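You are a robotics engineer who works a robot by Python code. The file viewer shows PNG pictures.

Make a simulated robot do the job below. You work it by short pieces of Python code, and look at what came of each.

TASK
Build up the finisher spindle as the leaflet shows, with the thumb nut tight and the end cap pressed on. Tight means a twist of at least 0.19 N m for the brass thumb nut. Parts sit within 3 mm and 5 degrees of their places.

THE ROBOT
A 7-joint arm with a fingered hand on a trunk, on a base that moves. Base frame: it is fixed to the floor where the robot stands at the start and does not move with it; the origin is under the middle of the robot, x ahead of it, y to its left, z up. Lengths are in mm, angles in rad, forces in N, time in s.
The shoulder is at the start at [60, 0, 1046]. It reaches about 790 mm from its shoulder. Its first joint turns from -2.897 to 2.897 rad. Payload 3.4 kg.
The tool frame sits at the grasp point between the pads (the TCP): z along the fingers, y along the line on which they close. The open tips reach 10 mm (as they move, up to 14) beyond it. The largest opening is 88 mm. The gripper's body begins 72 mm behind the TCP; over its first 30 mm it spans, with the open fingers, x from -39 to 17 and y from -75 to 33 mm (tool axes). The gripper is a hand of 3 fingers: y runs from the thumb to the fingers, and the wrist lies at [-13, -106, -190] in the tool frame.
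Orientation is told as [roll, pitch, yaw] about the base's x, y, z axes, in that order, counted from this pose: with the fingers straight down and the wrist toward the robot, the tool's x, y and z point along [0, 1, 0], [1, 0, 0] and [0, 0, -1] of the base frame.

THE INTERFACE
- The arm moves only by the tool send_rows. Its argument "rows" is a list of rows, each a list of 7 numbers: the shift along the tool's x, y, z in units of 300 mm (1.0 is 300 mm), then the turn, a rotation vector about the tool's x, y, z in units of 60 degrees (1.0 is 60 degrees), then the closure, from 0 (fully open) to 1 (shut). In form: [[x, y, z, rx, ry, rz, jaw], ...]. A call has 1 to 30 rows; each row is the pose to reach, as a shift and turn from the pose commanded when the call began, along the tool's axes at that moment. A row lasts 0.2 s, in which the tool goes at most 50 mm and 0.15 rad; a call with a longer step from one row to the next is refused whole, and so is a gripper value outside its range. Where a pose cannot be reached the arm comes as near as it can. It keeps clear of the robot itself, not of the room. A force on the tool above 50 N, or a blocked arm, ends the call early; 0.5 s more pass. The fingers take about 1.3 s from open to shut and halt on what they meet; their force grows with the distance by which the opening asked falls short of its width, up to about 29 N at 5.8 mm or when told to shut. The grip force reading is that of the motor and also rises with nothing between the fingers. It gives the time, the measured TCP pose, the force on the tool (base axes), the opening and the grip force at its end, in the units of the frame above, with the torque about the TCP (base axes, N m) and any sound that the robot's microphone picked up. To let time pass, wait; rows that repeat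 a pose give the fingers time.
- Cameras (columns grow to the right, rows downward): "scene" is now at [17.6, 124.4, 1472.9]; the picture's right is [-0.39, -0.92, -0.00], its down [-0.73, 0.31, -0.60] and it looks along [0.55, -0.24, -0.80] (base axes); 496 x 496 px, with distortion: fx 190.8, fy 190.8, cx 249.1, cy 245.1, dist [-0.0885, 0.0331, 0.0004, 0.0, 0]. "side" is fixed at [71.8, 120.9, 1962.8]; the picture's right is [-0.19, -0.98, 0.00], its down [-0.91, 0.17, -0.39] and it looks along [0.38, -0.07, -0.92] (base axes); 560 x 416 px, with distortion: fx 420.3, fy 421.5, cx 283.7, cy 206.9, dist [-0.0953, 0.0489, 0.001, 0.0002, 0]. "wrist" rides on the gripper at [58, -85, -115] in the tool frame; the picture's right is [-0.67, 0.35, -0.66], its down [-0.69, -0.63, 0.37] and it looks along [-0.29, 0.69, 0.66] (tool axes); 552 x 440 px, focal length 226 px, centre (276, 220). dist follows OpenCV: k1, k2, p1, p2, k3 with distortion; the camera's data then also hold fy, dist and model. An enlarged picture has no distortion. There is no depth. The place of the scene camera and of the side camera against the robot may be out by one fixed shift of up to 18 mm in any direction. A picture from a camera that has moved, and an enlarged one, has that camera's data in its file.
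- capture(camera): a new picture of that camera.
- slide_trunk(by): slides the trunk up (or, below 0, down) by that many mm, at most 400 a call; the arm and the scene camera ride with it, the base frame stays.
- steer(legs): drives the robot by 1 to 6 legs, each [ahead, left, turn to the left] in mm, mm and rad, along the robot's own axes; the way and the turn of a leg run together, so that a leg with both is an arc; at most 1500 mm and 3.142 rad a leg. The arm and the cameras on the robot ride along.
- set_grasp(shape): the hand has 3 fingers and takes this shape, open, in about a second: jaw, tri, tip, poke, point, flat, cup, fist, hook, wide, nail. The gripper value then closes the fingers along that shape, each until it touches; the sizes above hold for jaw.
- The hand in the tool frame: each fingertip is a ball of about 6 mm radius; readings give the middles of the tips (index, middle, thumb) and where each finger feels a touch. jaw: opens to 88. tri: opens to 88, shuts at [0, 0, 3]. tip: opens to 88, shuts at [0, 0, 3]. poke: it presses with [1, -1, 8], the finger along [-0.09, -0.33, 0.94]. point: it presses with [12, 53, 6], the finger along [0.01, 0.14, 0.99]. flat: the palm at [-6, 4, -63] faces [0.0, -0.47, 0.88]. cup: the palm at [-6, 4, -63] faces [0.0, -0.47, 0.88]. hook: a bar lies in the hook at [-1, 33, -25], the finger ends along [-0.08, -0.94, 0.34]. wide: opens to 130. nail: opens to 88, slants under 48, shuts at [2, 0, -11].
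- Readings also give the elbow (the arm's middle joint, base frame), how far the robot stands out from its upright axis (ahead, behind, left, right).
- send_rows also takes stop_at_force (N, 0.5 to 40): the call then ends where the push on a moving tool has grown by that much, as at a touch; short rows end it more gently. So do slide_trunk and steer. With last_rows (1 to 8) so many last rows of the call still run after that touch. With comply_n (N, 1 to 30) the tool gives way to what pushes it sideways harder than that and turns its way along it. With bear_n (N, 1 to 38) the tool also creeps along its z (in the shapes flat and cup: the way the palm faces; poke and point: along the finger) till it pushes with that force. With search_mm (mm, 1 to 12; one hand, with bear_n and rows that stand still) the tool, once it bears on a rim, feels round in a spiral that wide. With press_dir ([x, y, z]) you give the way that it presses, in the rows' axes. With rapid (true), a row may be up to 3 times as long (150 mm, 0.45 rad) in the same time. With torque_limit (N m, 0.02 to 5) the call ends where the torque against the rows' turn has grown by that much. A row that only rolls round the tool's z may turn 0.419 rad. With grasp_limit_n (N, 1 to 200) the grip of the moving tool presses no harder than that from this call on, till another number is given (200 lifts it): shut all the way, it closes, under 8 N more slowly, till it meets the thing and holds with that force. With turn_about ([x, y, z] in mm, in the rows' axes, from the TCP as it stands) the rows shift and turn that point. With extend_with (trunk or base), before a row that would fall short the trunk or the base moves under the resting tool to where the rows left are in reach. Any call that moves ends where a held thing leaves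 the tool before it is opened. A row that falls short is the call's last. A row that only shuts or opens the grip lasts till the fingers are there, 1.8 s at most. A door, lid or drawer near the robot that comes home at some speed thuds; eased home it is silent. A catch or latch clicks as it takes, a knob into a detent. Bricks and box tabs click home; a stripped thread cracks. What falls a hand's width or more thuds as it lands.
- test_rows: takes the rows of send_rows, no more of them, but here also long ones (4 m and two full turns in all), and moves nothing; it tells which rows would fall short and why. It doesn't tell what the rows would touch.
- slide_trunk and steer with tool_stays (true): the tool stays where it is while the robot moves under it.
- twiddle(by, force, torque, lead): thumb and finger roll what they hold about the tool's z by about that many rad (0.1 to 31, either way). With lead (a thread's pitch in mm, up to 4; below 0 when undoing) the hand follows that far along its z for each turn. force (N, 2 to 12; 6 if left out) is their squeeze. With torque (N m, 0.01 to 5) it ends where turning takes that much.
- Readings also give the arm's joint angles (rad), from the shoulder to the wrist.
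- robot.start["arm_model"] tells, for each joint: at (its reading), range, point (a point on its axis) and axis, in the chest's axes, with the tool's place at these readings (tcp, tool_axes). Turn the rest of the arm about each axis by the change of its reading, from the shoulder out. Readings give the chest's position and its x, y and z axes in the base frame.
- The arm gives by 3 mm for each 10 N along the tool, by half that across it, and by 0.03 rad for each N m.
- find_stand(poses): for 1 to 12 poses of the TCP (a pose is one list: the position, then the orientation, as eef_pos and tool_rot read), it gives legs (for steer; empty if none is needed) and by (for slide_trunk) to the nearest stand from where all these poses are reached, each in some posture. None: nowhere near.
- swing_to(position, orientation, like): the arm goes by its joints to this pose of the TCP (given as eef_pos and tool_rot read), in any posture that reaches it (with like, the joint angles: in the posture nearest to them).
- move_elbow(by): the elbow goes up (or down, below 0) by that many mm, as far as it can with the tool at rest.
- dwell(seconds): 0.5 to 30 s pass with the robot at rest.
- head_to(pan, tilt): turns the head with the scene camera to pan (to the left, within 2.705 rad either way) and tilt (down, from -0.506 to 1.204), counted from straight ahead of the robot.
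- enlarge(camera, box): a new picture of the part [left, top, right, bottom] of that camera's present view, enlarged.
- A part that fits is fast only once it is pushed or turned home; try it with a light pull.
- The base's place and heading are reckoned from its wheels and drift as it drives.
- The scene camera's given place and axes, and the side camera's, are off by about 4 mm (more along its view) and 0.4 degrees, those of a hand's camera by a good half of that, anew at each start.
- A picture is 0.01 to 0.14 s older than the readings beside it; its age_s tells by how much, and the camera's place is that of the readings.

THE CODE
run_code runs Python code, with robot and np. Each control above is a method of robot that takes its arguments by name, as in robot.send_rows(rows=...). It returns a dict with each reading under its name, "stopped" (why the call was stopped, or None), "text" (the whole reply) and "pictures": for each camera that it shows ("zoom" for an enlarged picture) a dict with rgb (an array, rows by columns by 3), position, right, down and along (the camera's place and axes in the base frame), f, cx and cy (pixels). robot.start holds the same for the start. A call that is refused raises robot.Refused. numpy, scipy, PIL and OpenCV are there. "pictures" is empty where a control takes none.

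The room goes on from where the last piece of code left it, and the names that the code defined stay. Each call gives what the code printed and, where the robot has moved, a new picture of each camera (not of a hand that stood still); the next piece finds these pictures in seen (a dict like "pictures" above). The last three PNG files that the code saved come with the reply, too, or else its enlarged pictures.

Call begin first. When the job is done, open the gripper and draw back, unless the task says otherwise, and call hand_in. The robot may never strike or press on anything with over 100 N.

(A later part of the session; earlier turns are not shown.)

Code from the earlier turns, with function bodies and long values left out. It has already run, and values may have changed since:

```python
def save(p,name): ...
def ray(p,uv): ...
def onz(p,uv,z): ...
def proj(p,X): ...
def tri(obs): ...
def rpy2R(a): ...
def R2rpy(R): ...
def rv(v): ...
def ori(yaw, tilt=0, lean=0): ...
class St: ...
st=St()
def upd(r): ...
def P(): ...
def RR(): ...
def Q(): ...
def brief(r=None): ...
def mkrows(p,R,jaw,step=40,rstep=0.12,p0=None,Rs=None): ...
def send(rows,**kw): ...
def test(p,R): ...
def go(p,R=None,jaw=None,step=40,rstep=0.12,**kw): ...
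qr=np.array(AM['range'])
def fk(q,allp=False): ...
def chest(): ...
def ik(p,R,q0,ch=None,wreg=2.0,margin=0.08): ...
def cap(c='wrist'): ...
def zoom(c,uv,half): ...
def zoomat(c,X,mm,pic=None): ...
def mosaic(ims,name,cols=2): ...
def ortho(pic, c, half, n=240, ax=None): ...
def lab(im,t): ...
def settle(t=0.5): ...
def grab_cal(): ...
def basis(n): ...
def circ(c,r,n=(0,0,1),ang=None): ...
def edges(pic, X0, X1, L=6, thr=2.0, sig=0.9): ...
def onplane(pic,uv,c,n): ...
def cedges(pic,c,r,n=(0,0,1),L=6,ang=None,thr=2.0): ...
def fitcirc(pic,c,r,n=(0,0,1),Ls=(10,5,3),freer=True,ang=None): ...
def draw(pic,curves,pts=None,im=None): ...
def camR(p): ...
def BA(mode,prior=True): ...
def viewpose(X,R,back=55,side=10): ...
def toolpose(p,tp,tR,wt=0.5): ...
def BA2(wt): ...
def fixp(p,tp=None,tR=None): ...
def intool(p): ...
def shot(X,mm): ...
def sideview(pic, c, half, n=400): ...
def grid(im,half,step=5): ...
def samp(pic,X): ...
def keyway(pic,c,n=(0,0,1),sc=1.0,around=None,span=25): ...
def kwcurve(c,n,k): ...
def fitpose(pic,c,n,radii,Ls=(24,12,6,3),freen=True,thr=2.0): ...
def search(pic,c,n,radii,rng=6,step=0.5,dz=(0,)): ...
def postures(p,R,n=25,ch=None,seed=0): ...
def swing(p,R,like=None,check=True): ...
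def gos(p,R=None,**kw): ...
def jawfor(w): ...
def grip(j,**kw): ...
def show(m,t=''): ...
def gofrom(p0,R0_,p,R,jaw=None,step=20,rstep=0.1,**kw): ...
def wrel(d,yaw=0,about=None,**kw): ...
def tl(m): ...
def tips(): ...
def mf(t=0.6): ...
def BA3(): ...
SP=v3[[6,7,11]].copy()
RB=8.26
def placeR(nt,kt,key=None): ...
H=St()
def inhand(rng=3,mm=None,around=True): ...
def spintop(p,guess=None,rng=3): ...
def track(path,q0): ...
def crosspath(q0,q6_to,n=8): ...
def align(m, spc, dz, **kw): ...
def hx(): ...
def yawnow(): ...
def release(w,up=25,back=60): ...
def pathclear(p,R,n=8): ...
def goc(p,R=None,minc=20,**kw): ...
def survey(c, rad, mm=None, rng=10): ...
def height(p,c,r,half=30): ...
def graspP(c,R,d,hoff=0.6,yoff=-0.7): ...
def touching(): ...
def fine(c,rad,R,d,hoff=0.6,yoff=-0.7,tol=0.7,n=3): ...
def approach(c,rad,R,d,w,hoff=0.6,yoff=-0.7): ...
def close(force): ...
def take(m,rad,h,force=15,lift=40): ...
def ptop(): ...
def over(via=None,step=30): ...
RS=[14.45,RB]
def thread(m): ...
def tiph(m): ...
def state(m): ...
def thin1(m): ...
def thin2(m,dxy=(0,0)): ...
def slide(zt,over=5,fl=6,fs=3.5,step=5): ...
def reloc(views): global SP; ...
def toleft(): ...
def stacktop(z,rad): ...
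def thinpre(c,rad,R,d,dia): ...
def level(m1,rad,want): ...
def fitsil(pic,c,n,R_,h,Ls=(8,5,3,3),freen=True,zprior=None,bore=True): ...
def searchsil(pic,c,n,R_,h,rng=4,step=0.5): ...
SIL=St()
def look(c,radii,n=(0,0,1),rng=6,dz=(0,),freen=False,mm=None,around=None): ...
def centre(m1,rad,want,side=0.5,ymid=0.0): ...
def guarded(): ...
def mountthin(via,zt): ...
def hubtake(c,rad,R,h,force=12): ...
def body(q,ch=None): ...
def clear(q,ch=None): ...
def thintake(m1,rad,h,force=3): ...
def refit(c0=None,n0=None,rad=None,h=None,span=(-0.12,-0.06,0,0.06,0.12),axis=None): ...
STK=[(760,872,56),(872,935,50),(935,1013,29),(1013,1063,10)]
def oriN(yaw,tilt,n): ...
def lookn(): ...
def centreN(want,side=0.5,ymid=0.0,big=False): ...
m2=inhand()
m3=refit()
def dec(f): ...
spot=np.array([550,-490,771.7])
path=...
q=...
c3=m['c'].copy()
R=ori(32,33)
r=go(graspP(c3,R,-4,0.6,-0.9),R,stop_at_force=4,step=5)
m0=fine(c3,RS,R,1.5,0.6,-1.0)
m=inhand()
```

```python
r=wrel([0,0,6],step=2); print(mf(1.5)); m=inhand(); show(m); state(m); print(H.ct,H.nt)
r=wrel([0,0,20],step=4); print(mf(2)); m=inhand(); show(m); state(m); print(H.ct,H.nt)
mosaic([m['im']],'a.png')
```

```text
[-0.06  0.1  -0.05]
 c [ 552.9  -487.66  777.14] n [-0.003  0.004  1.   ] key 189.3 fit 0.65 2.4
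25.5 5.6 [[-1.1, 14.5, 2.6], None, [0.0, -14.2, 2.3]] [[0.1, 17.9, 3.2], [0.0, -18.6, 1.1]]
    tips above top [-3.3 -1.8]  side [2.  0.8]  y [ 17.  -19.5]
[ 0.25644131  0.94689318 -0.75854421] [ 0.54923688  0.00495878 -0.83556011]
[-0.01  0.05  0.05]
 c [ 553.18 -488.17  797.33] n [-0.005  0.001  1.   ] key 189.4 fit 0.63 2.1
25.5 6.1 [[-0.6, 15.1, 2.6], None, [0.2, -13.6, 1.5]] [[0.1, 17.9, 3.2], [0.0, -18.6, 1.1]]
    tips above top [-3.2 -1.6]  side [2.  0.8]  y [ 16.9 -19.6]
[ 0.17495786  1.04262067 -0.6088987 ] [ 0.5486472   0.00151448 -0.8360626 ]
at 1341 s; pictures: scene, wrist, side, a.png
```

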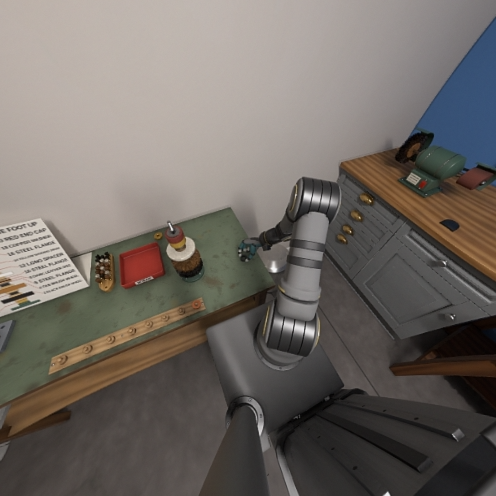

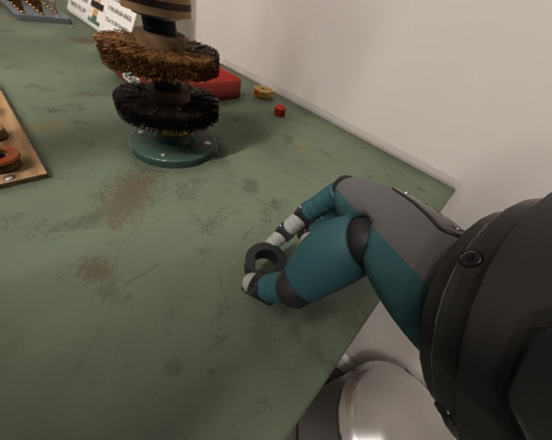

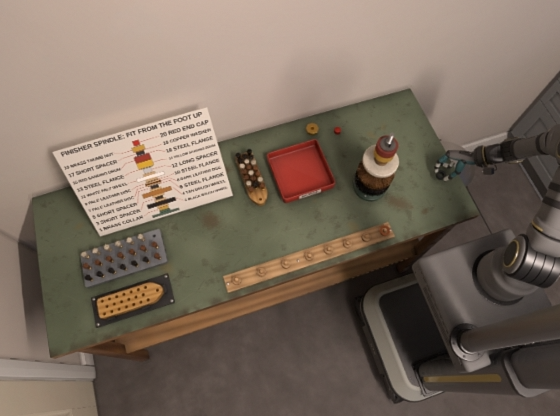

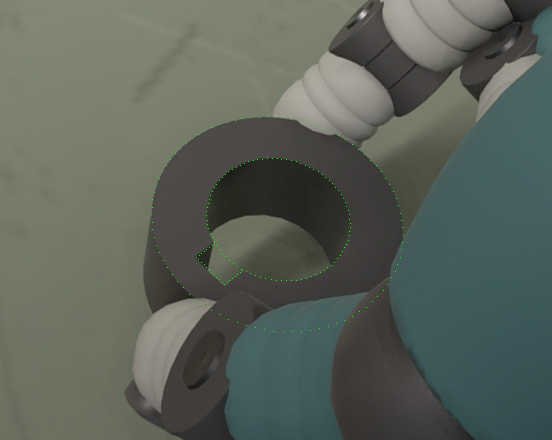

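```python
Rp=placeR(H.nt,H.kt)
m=over([(np.array([575,-450,900.]),Rp),(np.array([590,-400,1000.]),Rp),(np.array([585,-335,1105.]),Rp)],step=25); state(m)
print(P(),Q())
mosaic([m['im']],'a.png')
```

```text
place rpy [33.3 -0.1 29.7]
[ 0.559  0.419  0.159  2.046 -2.072 -0.908  1.728]
[ 0.442  0.206  0.178  1.957 -2.157 -0.986  2.089]
[ 0.323  0.044  0.234  1.808 -2.269 -1.054  2.491]
over c [ 570.87 -265.69 1097.3 ] n [-0.001 -0.     1.   ] key 186.9 fit 0.64 2.2
[ 0.209  0.021  0.325  1.847 -2.285 -0.89   2.618] [-0.15  1.23 -0.61] [ 0.548  0.001 -0.836]
near c [ 572.56 -265.6  1082.63] n [-0.001  0.004  1.   ] key 187.5 fit 0.62 2.1
[ 0.68  0.05 20.33]
25.5 5.7 [[-1.2, 14.3, 2.7], None, [-0.4, -13.7, 2.1]] [[0.1, 17.9, 3.2], [0.3, -18.8, 1.8]]
    tips above top [-3.2 -2. ]  side [2.4 1.7]  y [ 16.8 -19.9]
[ 571.7 -264.8 1082.9] [ 0.209  0.044  0.323  1.874 -2.26  -0.862  2.564]
at 1350 s; pictures: scene, wrist, side, a.png
```

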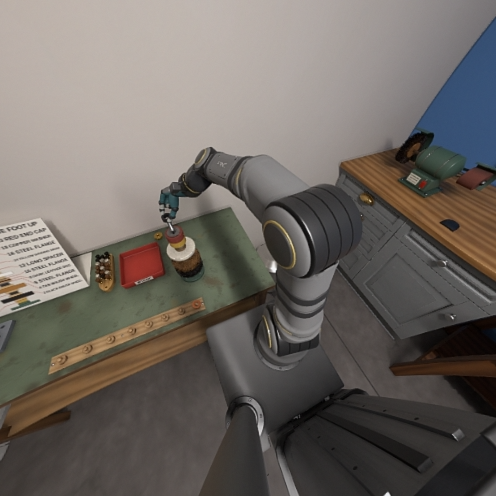

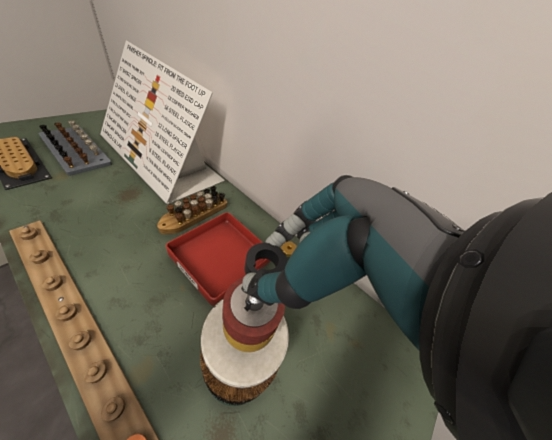

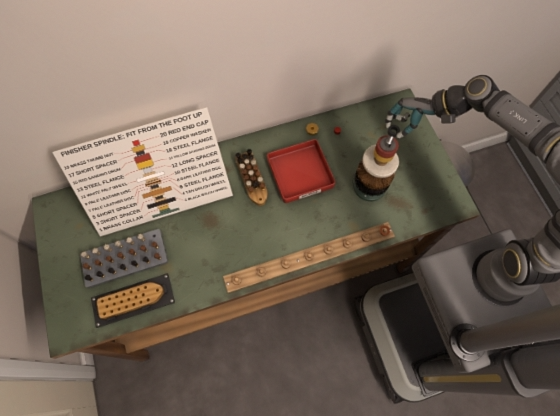

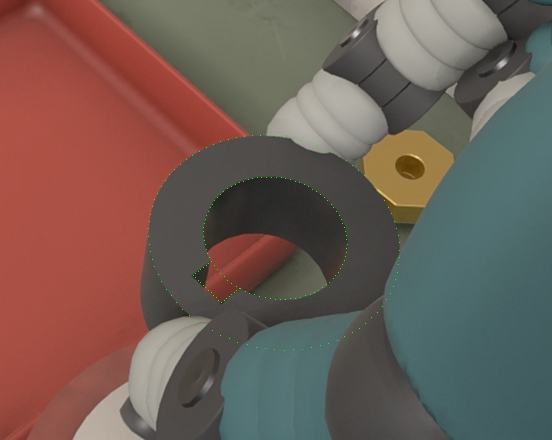

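```python
m=thin1(m); state(m); print(P(),Q(),ptop())
mosaic([m['im'],zoom('wrist',(255,265),70)],'a.png')
```

```text
thread c [ 570.55 -265.84 1058.36] n [ 0.006 -0.     1.   ] key 187.2 fit 0.57 1.8
tip [-1.16 -0.21  0.  ] 1.0 off [-0.17  0.02 -3.95]
low c [ 571.66 -265.67 1049.61] n [-0.005 -0.006  1.   ] key 187.7 fit 0.53 2.3
off [ -0.22  -0.03 -12.7 ]
25.5 6.0 [[-1.1, 14.7, 2.9], None, [0.0, -14.1, 1.7]] [[0.1, 17.9, 3.2], [0.3, -18.8, 1.8]]
    tips above top [-3.1 -1.8]  side [2.4 1.8]  y [ 16.7 -20. ]
[ 570.9 -264.8 1049.3] [ 0.209  0.077  0.325  1.951 -2.182 -0.785  2.449] 1049.793142460403
at 1355 s; pictures: scene, wrist, side, a.png
```

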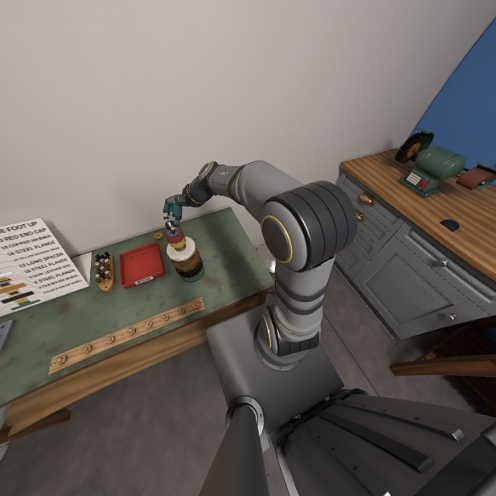

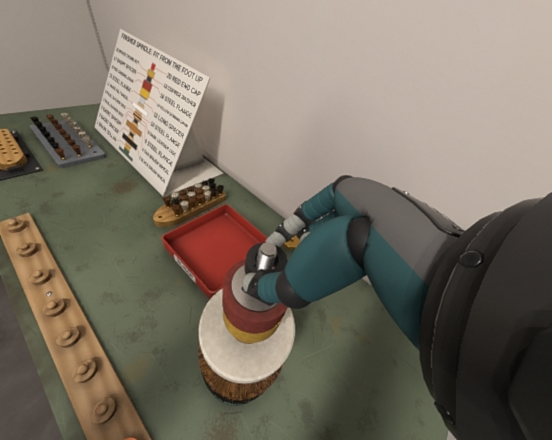

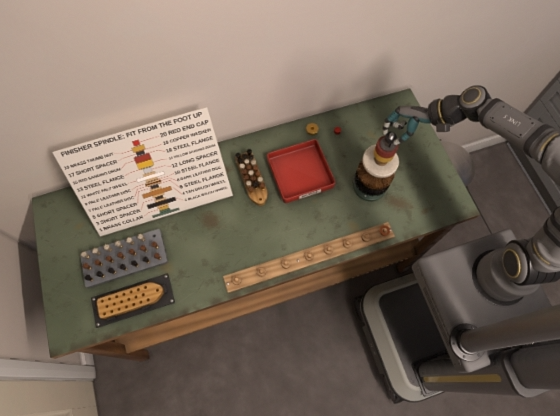

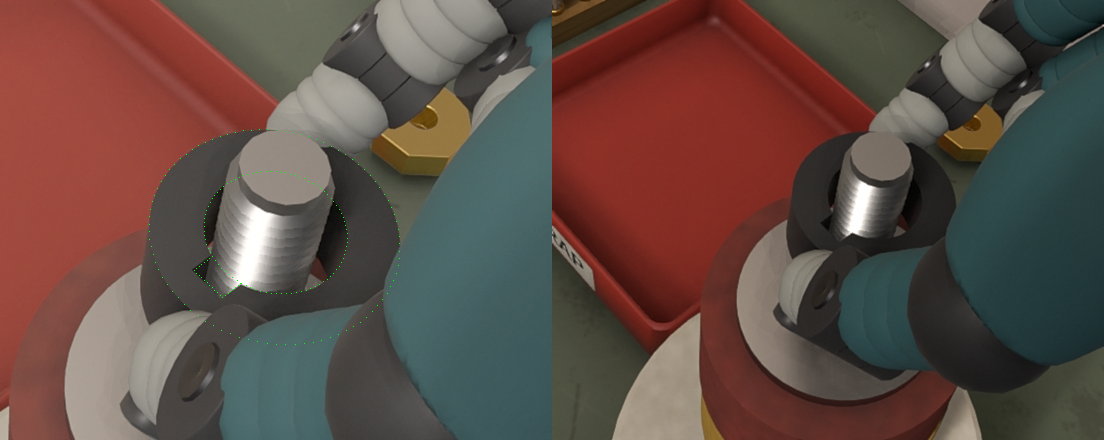

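```python
r=wrel([0,0,-(ptop()-1031)],stop_at_force=2.5,step=1.2); print(r['stopped'],mf(),ptop(),st.r.get('touch'))
m=guarded(); show(m); state(m); ims=[m['im']]
if not r['stopped']:
    r=wrel([0,0,-(ptop()-1025.3)],stop_at_force=2.2,step=0.8); print(r['stopped'],mf(),ptop(),st.r.get('touch'))
    m=guarded(); show(m); state(m); ims.append(m['im'])
mosaic(ims,'a.png')
```

```text
None [-0.22  0.46  0.11] 1031.1931424604031 [[-1.3, 14.2, 3.1], None, [0.4, -13.6, 1.8]]
 c [ 572.46 -266.46 1031.63] n [-0.005 -0.014  1.   ] key 187.1 fit 0.53 2.2
25.6 5.1 [[-1.3, 14.2, 3.1], None, [0.4, -13.6, 1.8]] [[0.1, 17.9, 3.2], [0.5, -18.2, 1.8]]
    tips above top [-3.4 -2. ]  side [2.4 1.9]  y [ 17.1 -19. ]
stopped: stopped in row 8: the force on the tool changed by as much as was asked; the commanded pose now lies on the row's line, as far along as the tool got
stopped in row 8: the force on the tool changed by as much as was asked; the commanded pose now lies on the row's line, as far along as the tool got [-0.69 -0.28  0.88] 1028.5638989108747 [[-1.2, 14.3, 3.5], None, [0.0, -15.6, 3.2]]
doubtful c [ 572.56 -264.81 1027.77] n [ 0.003 -0.006  1.   ] key 190.4 fit 0.31 1.9
 c [ 572.11 -265.79 1027.55] n [ 0.003 -0.006  1.   ] key 190.4 fit 0.31 1.9
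25.3 7.1 [[-1.2, 14.3, 3.5], None, [0.0, -15.6, 3.2]] [[0.1, 17.9, 3.2], [0.5, -18.2, 2.8]]
    tips above top [-3.2 -3. ]  side [2.4 2.5]  y [ 17.1 -19. ]
at 1362 s; pictures: scene, wrist, side, a.png
```

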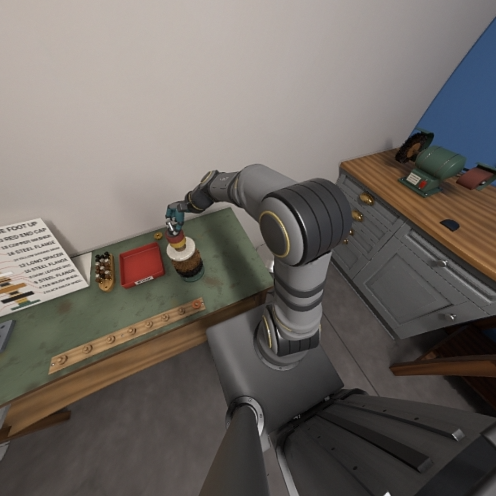

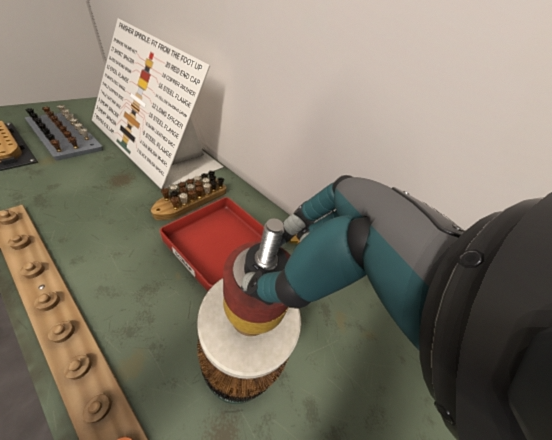

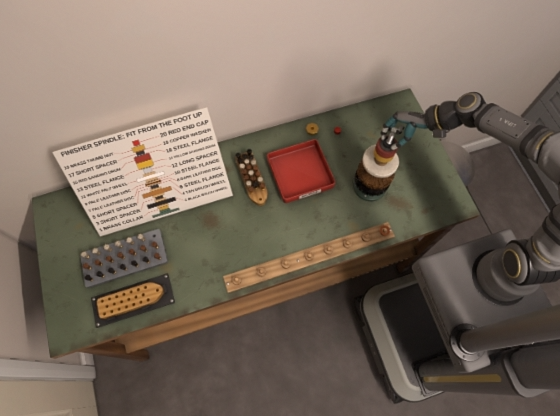

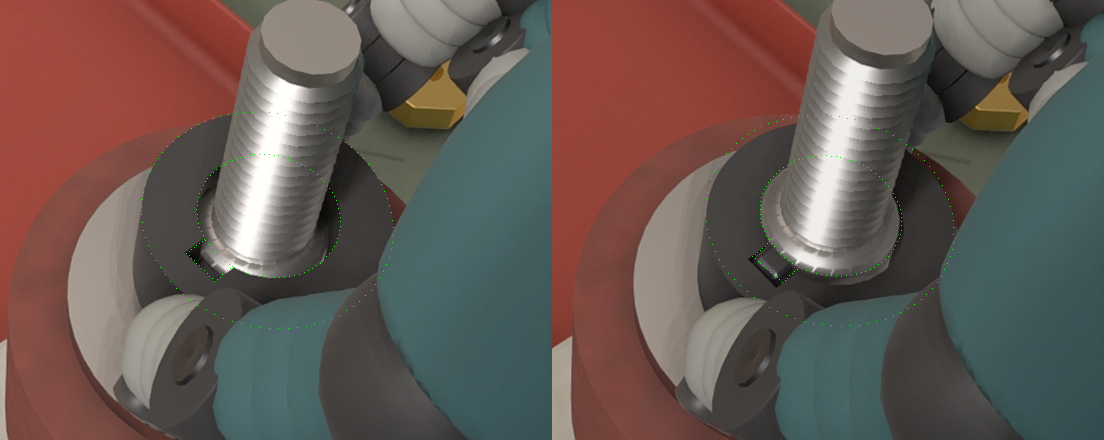

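```python
release(46,up=22,back=75)
settle(); im=stacktop(1026.5,14.45); print(P(),Q())
STK[:]=[(760, 872, 56), (872, 935, 50), (935, 1016, 29), (1016,1028,15), (1028, 1063, 8)]
mosaic([im,zoomat('wrist',np.array([SP[0],SP[1],1030.]),45)],'a.png')
```

```text
t 1363.6 p [571.9, -265.4, 1025.7] rot [0.582, -0.01, 0.518] F [0.1, 0.1, 0.1] T [0.01, 0.0, 0.0] w 44.9 g 0.0 
stack top 1026.25
[ 608.4 -329.9 1047.9] [ 0.291  0.183  0.227  1.826 -2.213 -0.929  2.353]
at 1369 s; pictures: scene, wrist, side, a.png
```

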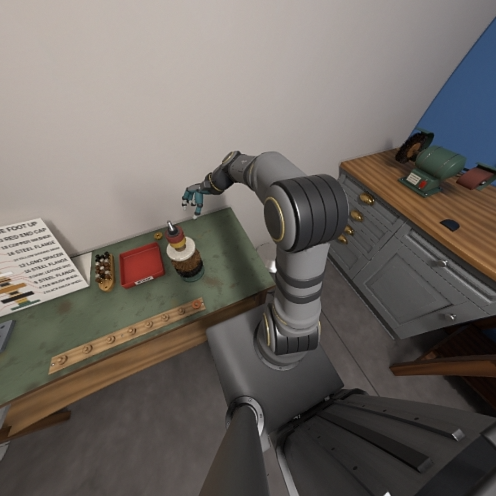

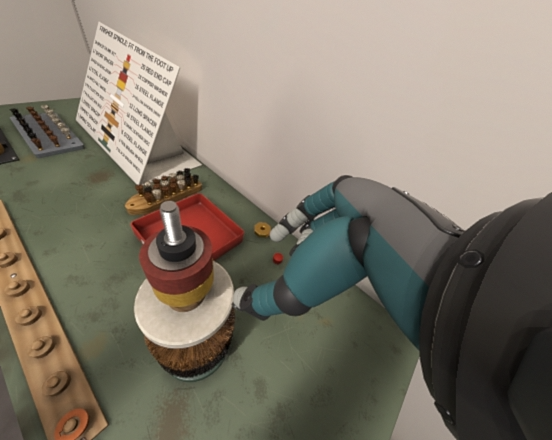

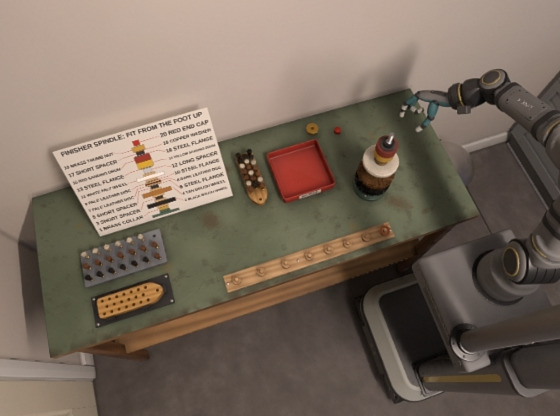

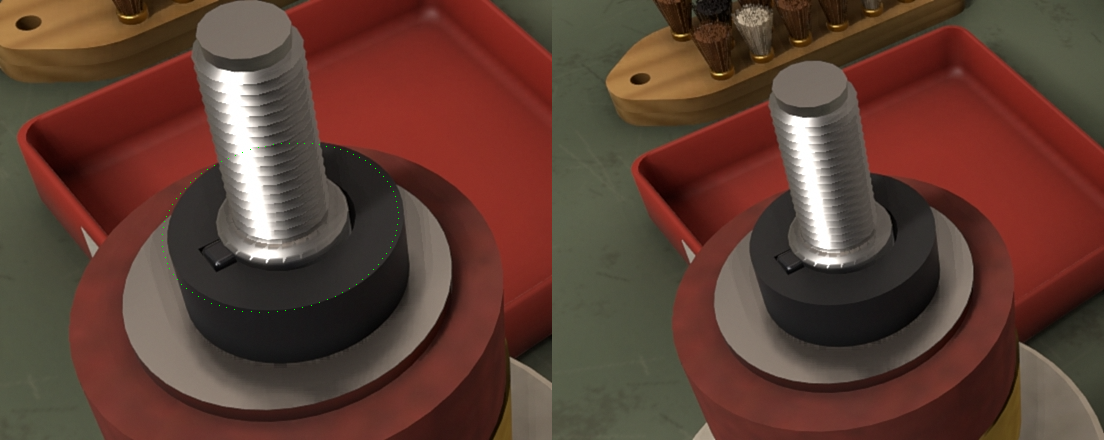

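```python
cw=np.array([415,-265,777.7])
print(st.r['chest'] if 'chest' in st.r else chest())
for y in [20,30,40,50,60,70]:
    R=ori(y,33)
    ps=postures(cw,R,16)
    print(y,[(round(a,2),b.round(2).tolist(),clear(b)) for a,b,c in ps[:1]], test(cw,R)[:220].split('fingertips')[0].replace('\n','|'))
mosaic([zoomat('wrist',cw,35),zoomat('side',cw,60)],'a.png')
```

```text
(array([ 136.2, -501.5, 1047.4]), array([[ 9.935e-01, -1.141e-01, -3.000e-04],
       [ 1.141e-01,  9.935e-01,  5.000e-04],
       [ 3.000e-04, -5.000e-04,  1.000e+00]]))
20 [] would fall short: row 7, 8, 9 (row 7: joint 4 at its end (1 is at the shoulder); short by 18.0 mm and 0.017 rad; the last pose is in reach with the trunk moved by 50.0 mm; with extend_with the robot looks for a place fro
30 [] every row is in reach|
40 [(np.float64(0.08), [-0.36, 0.63, -0.12, 2.49, 2.14, 0.88, -2.23], (36, 441, 24))] every row is in reach|
50 [(np.float64(0.17), [-0.25, 0.64, -0.06, 2.4, 1.87, 0.83, -2.17], (30, 436, 24))] every row is in reach|
60 [(np.float64(0.27), [-0.13, 0.67, 0.05, 2.3, 1.59, 0.79, -2.09], (25, 432, 24))] every row is in reach|
70 [(np.float64(0.37), [-0.27, 0.71, -0.07, 2.19, 1.42, 0.9, -2.0], (23, 430, 24))] every row is in reach|
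at 1369 s; pictures: scene, wrist, side, a.png
```

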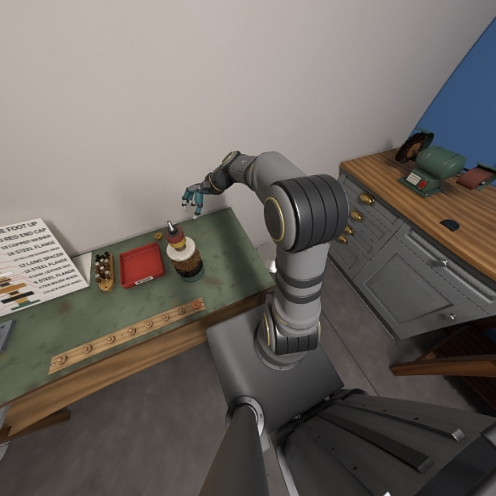

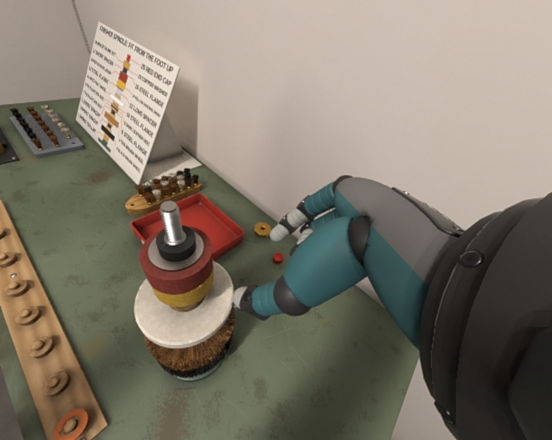

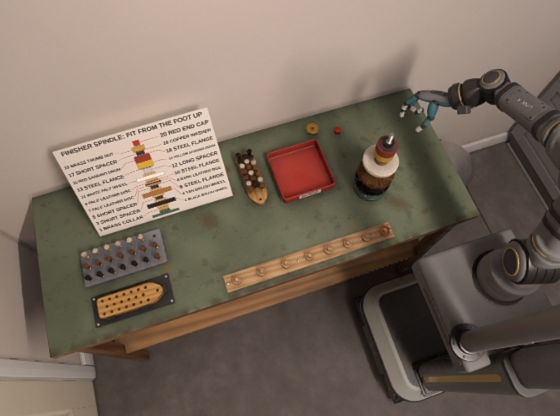

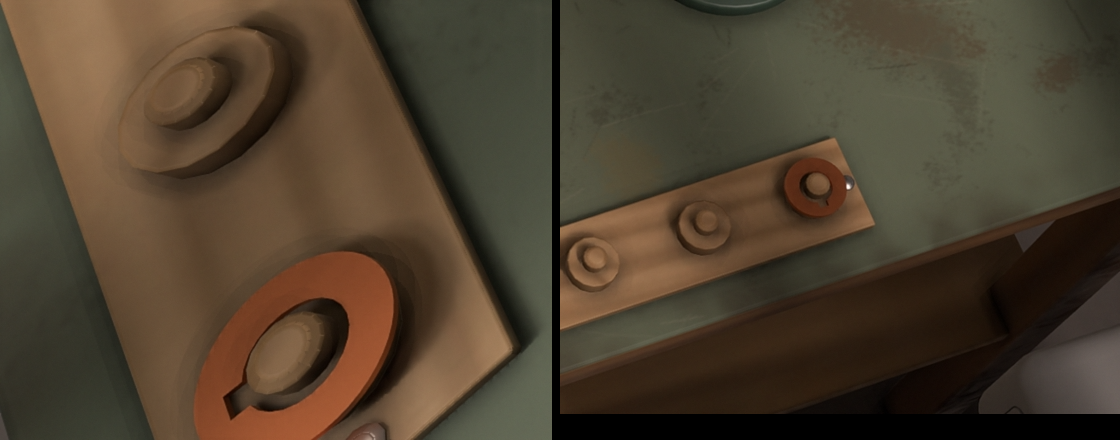

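```python
R=ori(47,33)
for p in [(570,-400,1020),(490,-400,900),(440,-320,830)]:
    goc(np.array(p,float),R,step=30,jaw=jawfor(44)); print(Q(),clear(Q()))
goc(cw+[0,0,22],R,step=20,minc=10); print(Q(),clear(Q()))
settle(); ct,Rr,p=survey(cw,16.0,rng=6)
mosaic([draw(p,[circ(ct,Rr),circ(ct,RB)])],'a.png')
```

```text
[ 0.412  0.274  0.161  1.794 -2.292 -1.248  2.021] (82, 574, 223)
[ 0.45   0.281  0.148  2.26  -2.121 -0.99   1.566] (57, 564, 146)
[ 0.389  0.445  0.337  2.442 -1.733 -0.695  1.234] (28, 488, 77)
[ 0.278  0.604  0.442  2.452 -1.318 -0.562  0.902] (30, 439, 44)
bore [ 415.2 -265.8  777.7] 8.31 0.8 outer 15.48 0.96 => centre [ 414.9 -266.2  778.5] R 15.39
at 1375 s; pictures: scene, wrist, side, a.png
```

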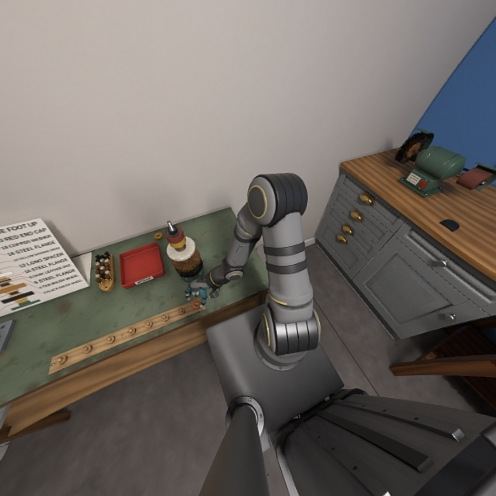

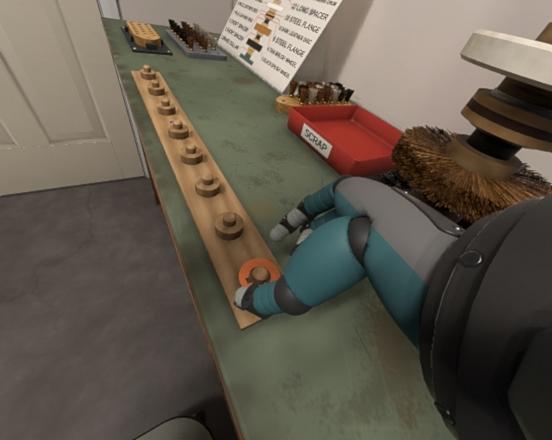

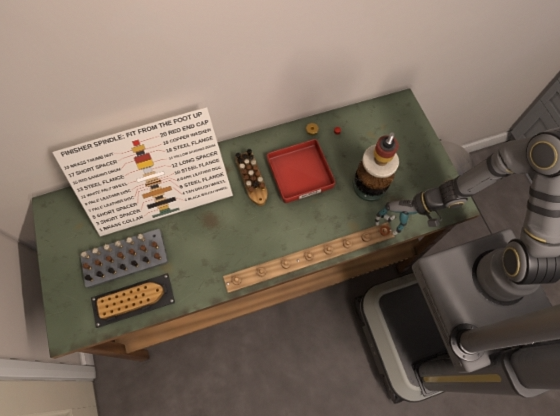

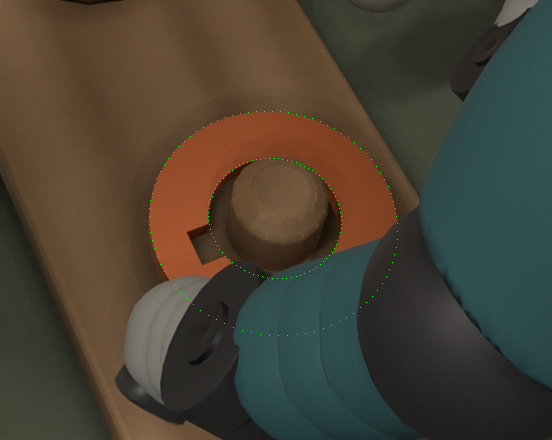

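```python
RW=[15.45,8.26]; SIL.h=3; SIL.around=None
m=look(np.array([415.2,-265.8,777.7]),RW,rng=2); show(m)
m0=approach(m['c'],RW,R,-1.5,31+10,hoff=0.3,yoff=-0.5); state(m0); show(m0)
p=shot(m0['c'],25)
im2=draw(p,[circ(m0['c'],15.45),circ(m0['c']-[0,0,3],15.45),circ(m0['c']-[0,0,3],8.26)])
mosaic([m0['im'],im2],'a.png')
```

```text
c [ 415.08 -265.95  777.89] n [0. 0. 1.] key 186.8 fit 0.47 5.5
err [ 1.19 -1.89 -4.59] F [0.29 0.3  0.27] None 0.55
err [-0.28 -0.15 -0.38] F [ 0.25 -0.22 -0.35] None 0.7
41.0 0.1 None [[-0.4, 25.2, 2.4], [0.4, -27.4, 2.0]]
    tips above top [-0.3  0.4]  side [0.6 1. ]  y [ 26.  -26.6]
 c [ 415.78 -267.04  778.37] n [ 0. -0.  1.] key 186.5 fit 0.7 5.7
at 1379 s; pictures: scene, wrist, side, a.png
```

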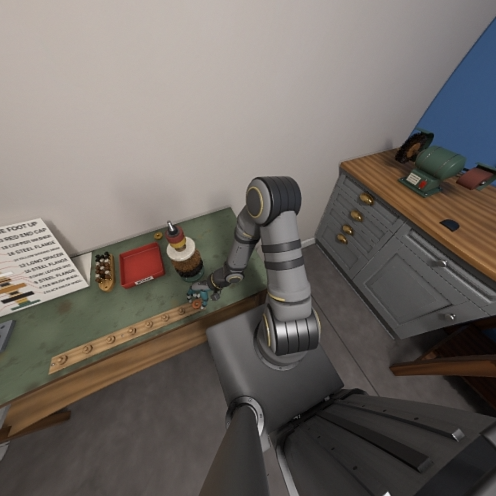

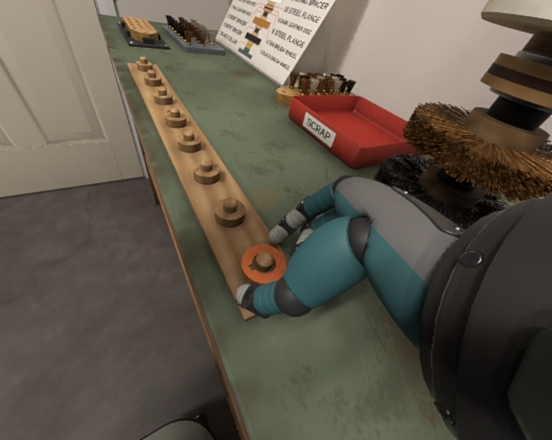

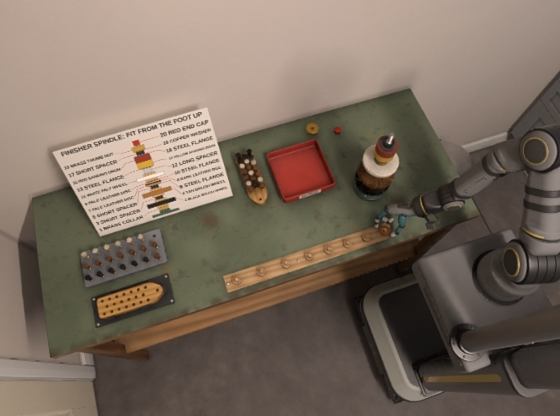

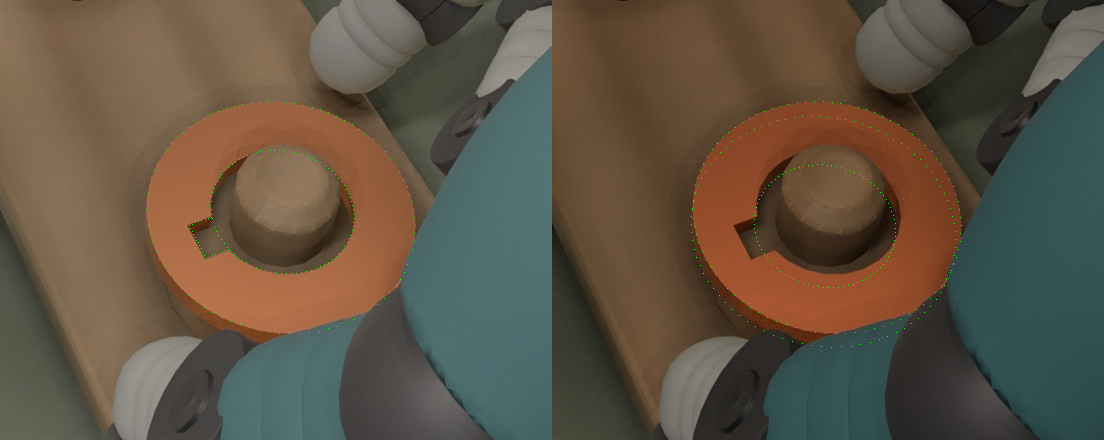

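```python
grip(jawfor(31+4),grasp_limit_n=3); settle()
m1=look(m0['c'],RW,rng=0); show(m1); state(m1)
m1=centre(m1,RW,-0.9); show(m1); state(m1); print(mf())
mosaic([m1['im']],'a.png')
```

```text
c [ 416.37 -266.42  778.41] n [ 0. -0.  1.] key 186.4 fit 0.65 6.0
35.8 0.0 None [[0.2, 23.6, 2.4], [0.3, -24.0, 1.3]]
    tips above top [0.  0.9]  side [1.1 0.6]  y [ 23.5 -24.1]
35.8 0.1 None [[0.2, 23.6, 2.4], [0.3, -24.0, 1.3]]
    tips above top [-1.3 -0.5]  side [0.7 0.2]  y [ 24.1 -23.5]
 c [ 415.88 -265.63  777.77] n [ 0. -0.  1.] key 186.3 fit 0.69 6.1
35.8 0.1 None [[0.2, 23.6, 2.4], [0.3, -24.0, 1.3]]
    tips above top [-1.3 -0.5]  side [0.7 0.2]  y [ 24.1 -23.5]
[ 0.12 -0.02 -0.08]
at 1382 s; pictures: scene, wrist, side, a.png
```

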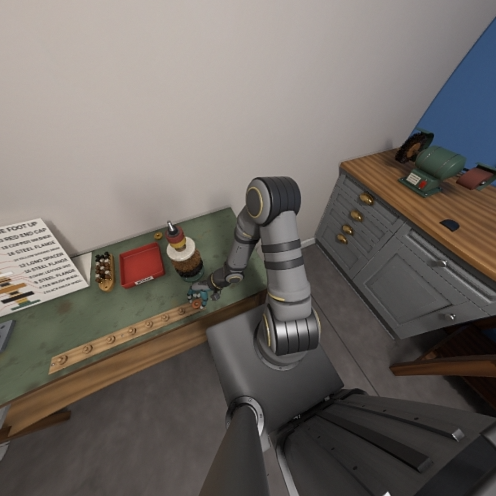

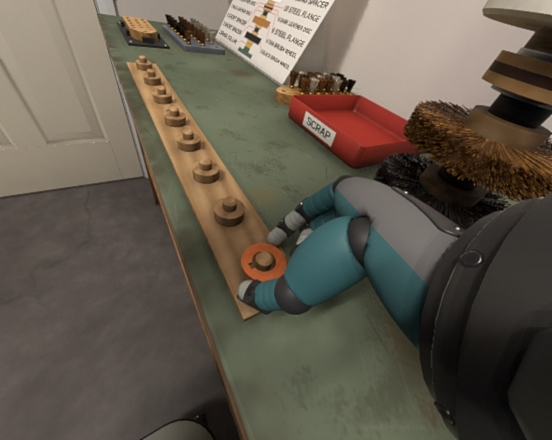

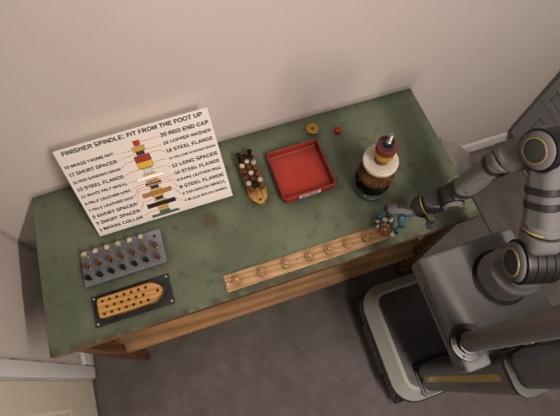

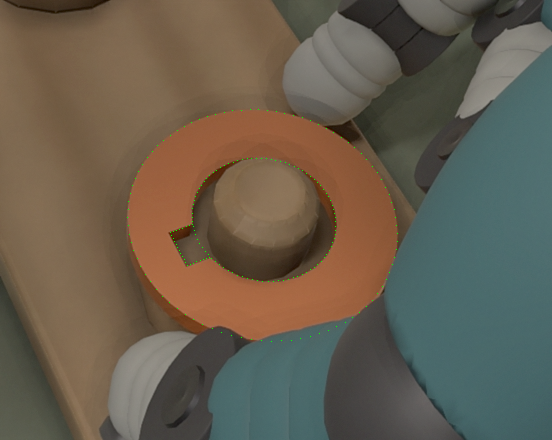

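```python
m2,m3=thintake(m1,RW,3)
mosaic([m2['im'],m3['im']],'a.png')
```

```text
touch c [ 417.8 -263.2  776. ] n [-0.015 -0.011  1.   ] key 188.8 fit 0.45 2.1
28.3 3.0 [[1.0, 16.1, 0.8], None, [-0.3, -15.5, 1.4]] [[0.2, 19.1, 2.8], [-0.4, -20.7, 3.2]]
    tips above top [-0.2 -0.3]  side [0.6 0.4]  y [ 16.5 -23.3]
Traceback (most recent call last):
  File "code150", line 1, in <module>
    m2,m3=thintake(m1,RW,3)
          ~~~~~~~~^^^^^^^^^
AssertionError
at 1386 s; pictures: scene, wrist, side, 2321_zoom.png
```

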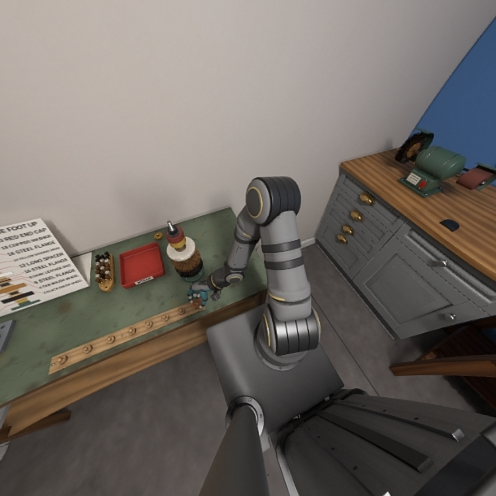

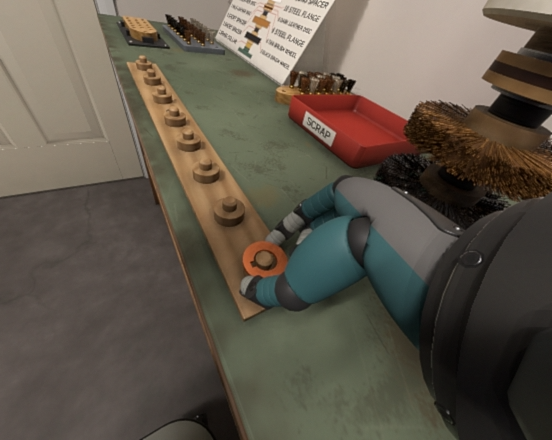

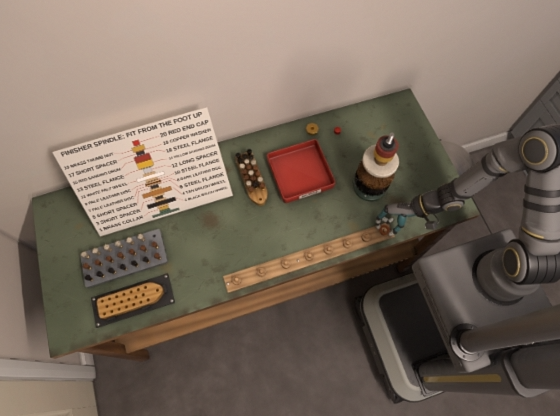

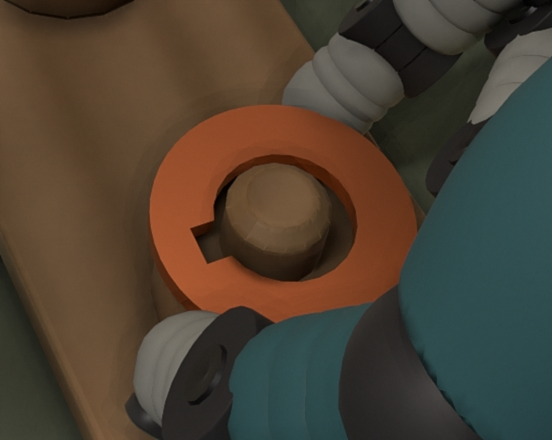

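```python
dec(refit)
m=refit(np.array([416,-265.3,778.5]),np.array([0,0,1.]),RW,3); print(type(m))
try:
    show(m); state(m); mosaic([m['im']],'a.png')
except Exception as e: print(e,m)
```

```text
rad to_bool pop_jump_i H .rad ->rad, h; to_bool pop_jump_i H .h ->h;
c0 pop_jump_i P ()0 RR ()0 H .ct @ + jump_forwa c0 ->c0, n0; pop_jump_i RR ()0 H .nt @ jump_forwa n0 ->n0;
shot c0, rad 0 [] 1.5 * 4 + ()2 ->p; build_list ->out;
axis pop_jump_i RR ()0 None None build_slic 1 build_tupl [] hx ()0 build_list jump_forwa axis get_iter for_iter ->ax;
span get_iter for_iter ->t;
rv ax, t * ()1 n0 @ ->n;
(-1.5, 1.5) get_iter for_iter ->dz;
searchsil p, c0 0 0 dz build_list + n, rad 0 [] h 4 ('rng',) ()6 ->c; fitsil p, c n, rad 0 [] h (8, 5, 4, 3, 3) ('Ls',) ()6 unpack_seq ->c, n2; ->fr, uv; out .append|self fr, c n2 build_tupl ()1 jump_backw
end_for jump_backw
end_for jump_backw
end_for
out .sort|self <code object <lambda> at 0x7f51893fa950, make_funct ('key',) ()1 print out None 6 binary_sli get_iter o build_list get_iter for_iter ->o; round o 0 [] 2 ()2 list_appen jump_backw end_for ->o; ()1 out 0 [] unpack_seq ->fr, c; ->n; keyway p, c n ()3 unpack_seq ->ang; ->k; ->ks;
dict c, n k np .degrees|self np .arctan2|self k 1 [] k 0 [] ()2 ()1 360 % fr ks p draw p, rad get_iter r build_list get_iter for_iter ->r; circ c r n ()3 list_appen jump_backw end_for ->r; kwcurve c, n k ()3 build_list + ()2 ('c', 'n', 'k', 'ang', 'fr', 'ks', 'p',  ()8 ->m; m return_val
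->o; reraise
->r; reraise
[np.float64(0.61), np.float64(0.6), np.float64(0.6), np.float64(0.6), np.float64(0.59), np.float64(0.59)]
<class 'dict'>
 c [ 416.87 -265.6   778.81] n [ 0.027 -0.058  0.998] key 185.8 fit 0.61 7.6
28.3 3.0 [[1.0, 16.1, 0.8], None, [-0.3, -15.5, 1.4]] [[0.2, 19.1, 2.8], [-0.4, -20.7, 3.2]]
    tips above top [-3.2 -3.1]  side [1.4 1.1]  y [ 18.9 -20.9]
at 1386 s; pictures: a.png
```

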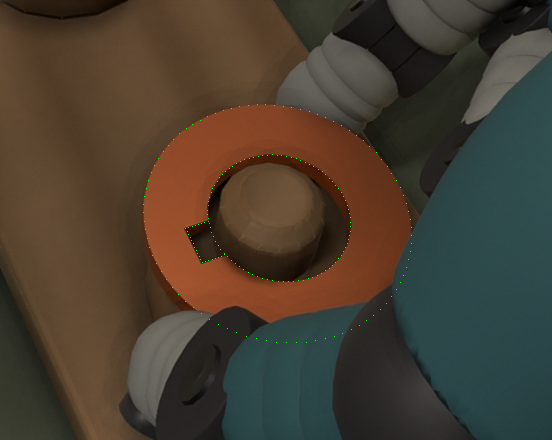

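```python
send([[0,0,0,0,0,0,jawfor(w)] for w in (31.5,33,35,35)],grasp_limit_n=3); settle()
m1=look(np.array([416,-265.5,778.]),RW,rng=2); show(m1); state(m1)
m1=centre(m1,RW,0.3,side=0.2); show(m1); state(m1); print(mf())
mosaic([m1['im']],'a.png')
```

```text
c [ 417.5  -265.81  777.84] n [-0. -0.  1.] key 183.3 fit 0.61 6.2
34.6 0.0 None [[0.4, 23.9, 2.4], [0.6, -24.1, 2.7]]
    tips above top [-1.3 -1.6]  side [2.2 2.5]  y [ 23.4 -24.6]
34.6 0.1 None [[0.4, 23.9, 2.4], [0.6, -24.1, 2.7]]
    tips above top [ 0.3 -0. ]  side [0.4 0.7]  y [ 23.6 -24.4]
 c [ 418.03 -265.42  777.16] n [-0. -0.  1.] key 183.3 fit 0.67 6.3
34.6 0.1 None [[0.4, 23.9, 2.4], [0.6, -24.1, 2.7]]
    tips above top [ 0.3 -0. ]  side [0.4 0.7]  y [ 23.6 -24.4]
[ 0.17 -0.17 -0.12]
at 1390 s; pictures: scene, wrist, side, a.png
```

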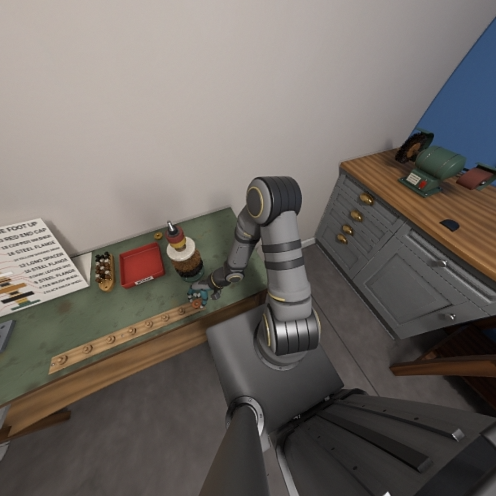

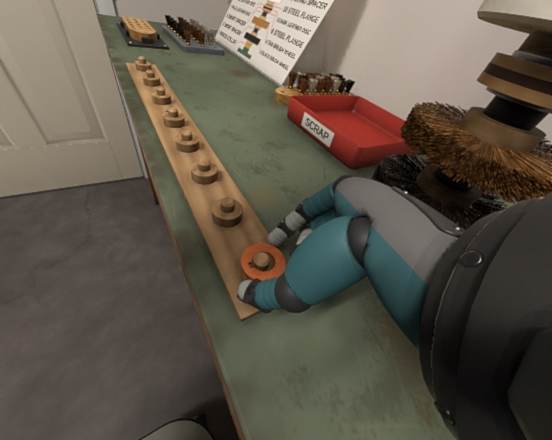

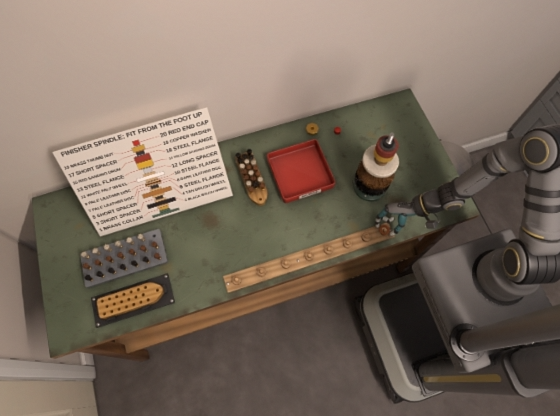

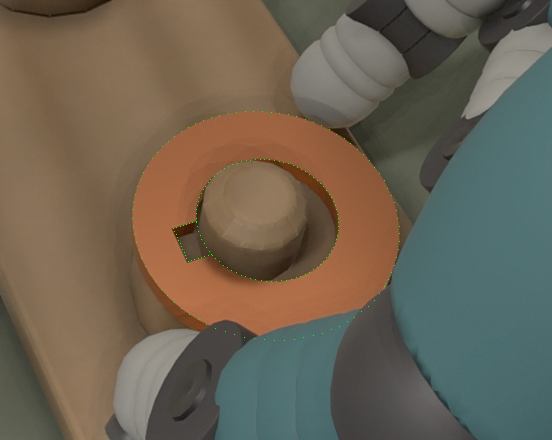

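```python
H.ct,H.nt,H.kt=tl(m1); H.rad=RW; H.h=3
send([[0,0,0,0,0,0,jawfor(w)] for w in np.linspace(31.5,28,10)],grasp_limit_n=3); settle()
m=refit(); show(m); state(m)
mosaic([m['im']],'a.png')
```

```text
[np.float64(0.63), np.float64(0.63), np.float64(0.63), np.float64(0.62), np.float64(0.62), np.float64(0.62)]
 c [ 418.13 -265.01  777.14] n [-0.    -0.003  1.   ] key 184.2 fit 0.63 5.9
28.5 0.0 [[-0.8, 15.5, 2.8], None, [-0.1, -15.1, 1.9]] [[0.0, 20.8, 2.5], [0.5, -21.8, 3.3]]
    tips above top [-0.  -0.5]  side [-0.1  0.8]  y [ 20.1 -22.5]
at 1392 s; pictures: scene, wrist, side, a.png
```

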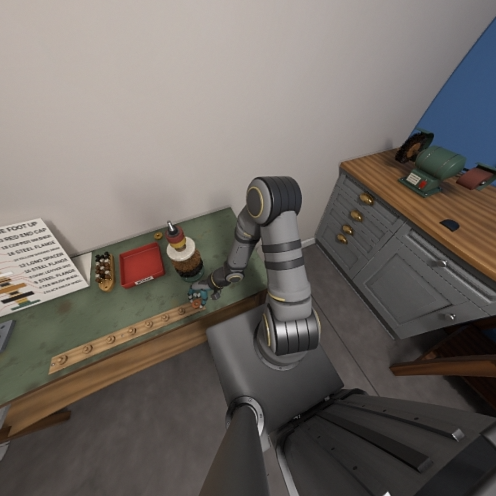

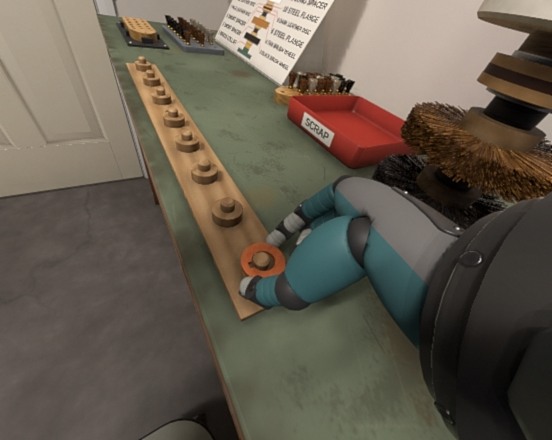

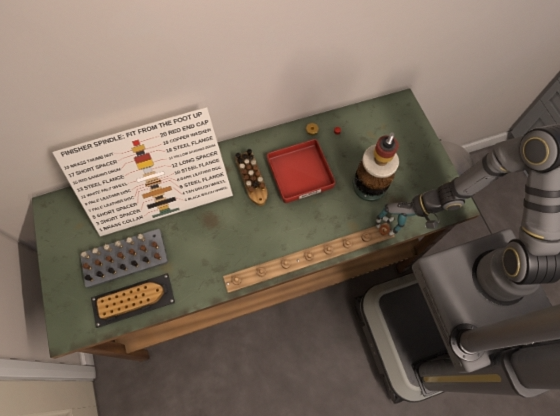

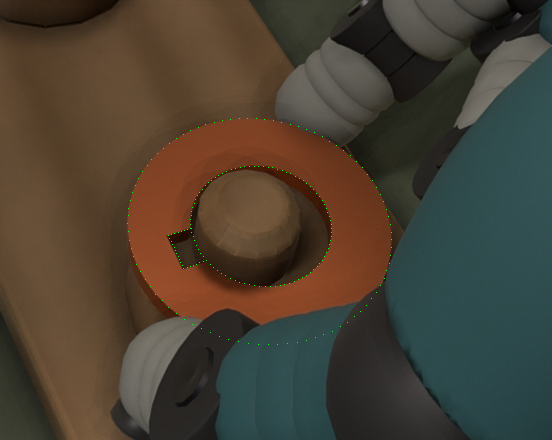

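```python
grip(1.0,grasp_limit_n=3)
for i in range(4):
    f=mf(0.8)
    if st.r['grasp_force']>2.1: break
m=refit(); show(m); state(m); ims=[m['im']]
if m['n'][2]>0.995:
    H.ct,H.nt,H.kt=tl(m)
    r=wrel([-0.8,0,3.5],step=1); print(mf(0.8)); m=refit(); show(m); state(m); ims.append(m['im']); H.ct,H.nt,H.kt=tl(m)
mosaic(ims,'a.png')
```

```text
[np.float64(0.58), np.float64(0.58), np.float64(0.57), np.float64(0.57), np.float64(0.57), np.float64(0.57)]
 c [ 418.38 -265.78  777.14] n [0.004 0.004 1.   ] key 183.7 fit 0.58 5.2
27.8 3.1 [[-1.3, 15.2, 3.0], None, [-0.2, -15.9, 1.9]] [[0.3, 18.6, 3.0], [-0.1, -20.2, 1.4]]
    tips above top [-0.1  0.6]  side [ 1.2 -0.1]  y [ 18.3 -20.5]
[ 0.43 -0.02 -0.21]
[np.float64(0.63), np.float64(0.63), np.float64(0.63), np.float64(0.63), np.float64(0.63), np.float64(0.63)]
 c [ 416.5  -265.38  780.77] n [0.003 0.009 1.   ] key 183.9 fit 0.63 7.7
27.8 2.8 [[-1.7, 15.6, 3.0], None, [-0.8, -16.1, 2.0]] [[0.3, 18.6, 3.0], [-0.1, -20.2, 1.4]]
    tips above top [-0.2  0.5]  side [ 1.2 -0. ]  y [ 18.4 -20.4]
at 1396 s; pictures: scene, wrist, side, a.png
```

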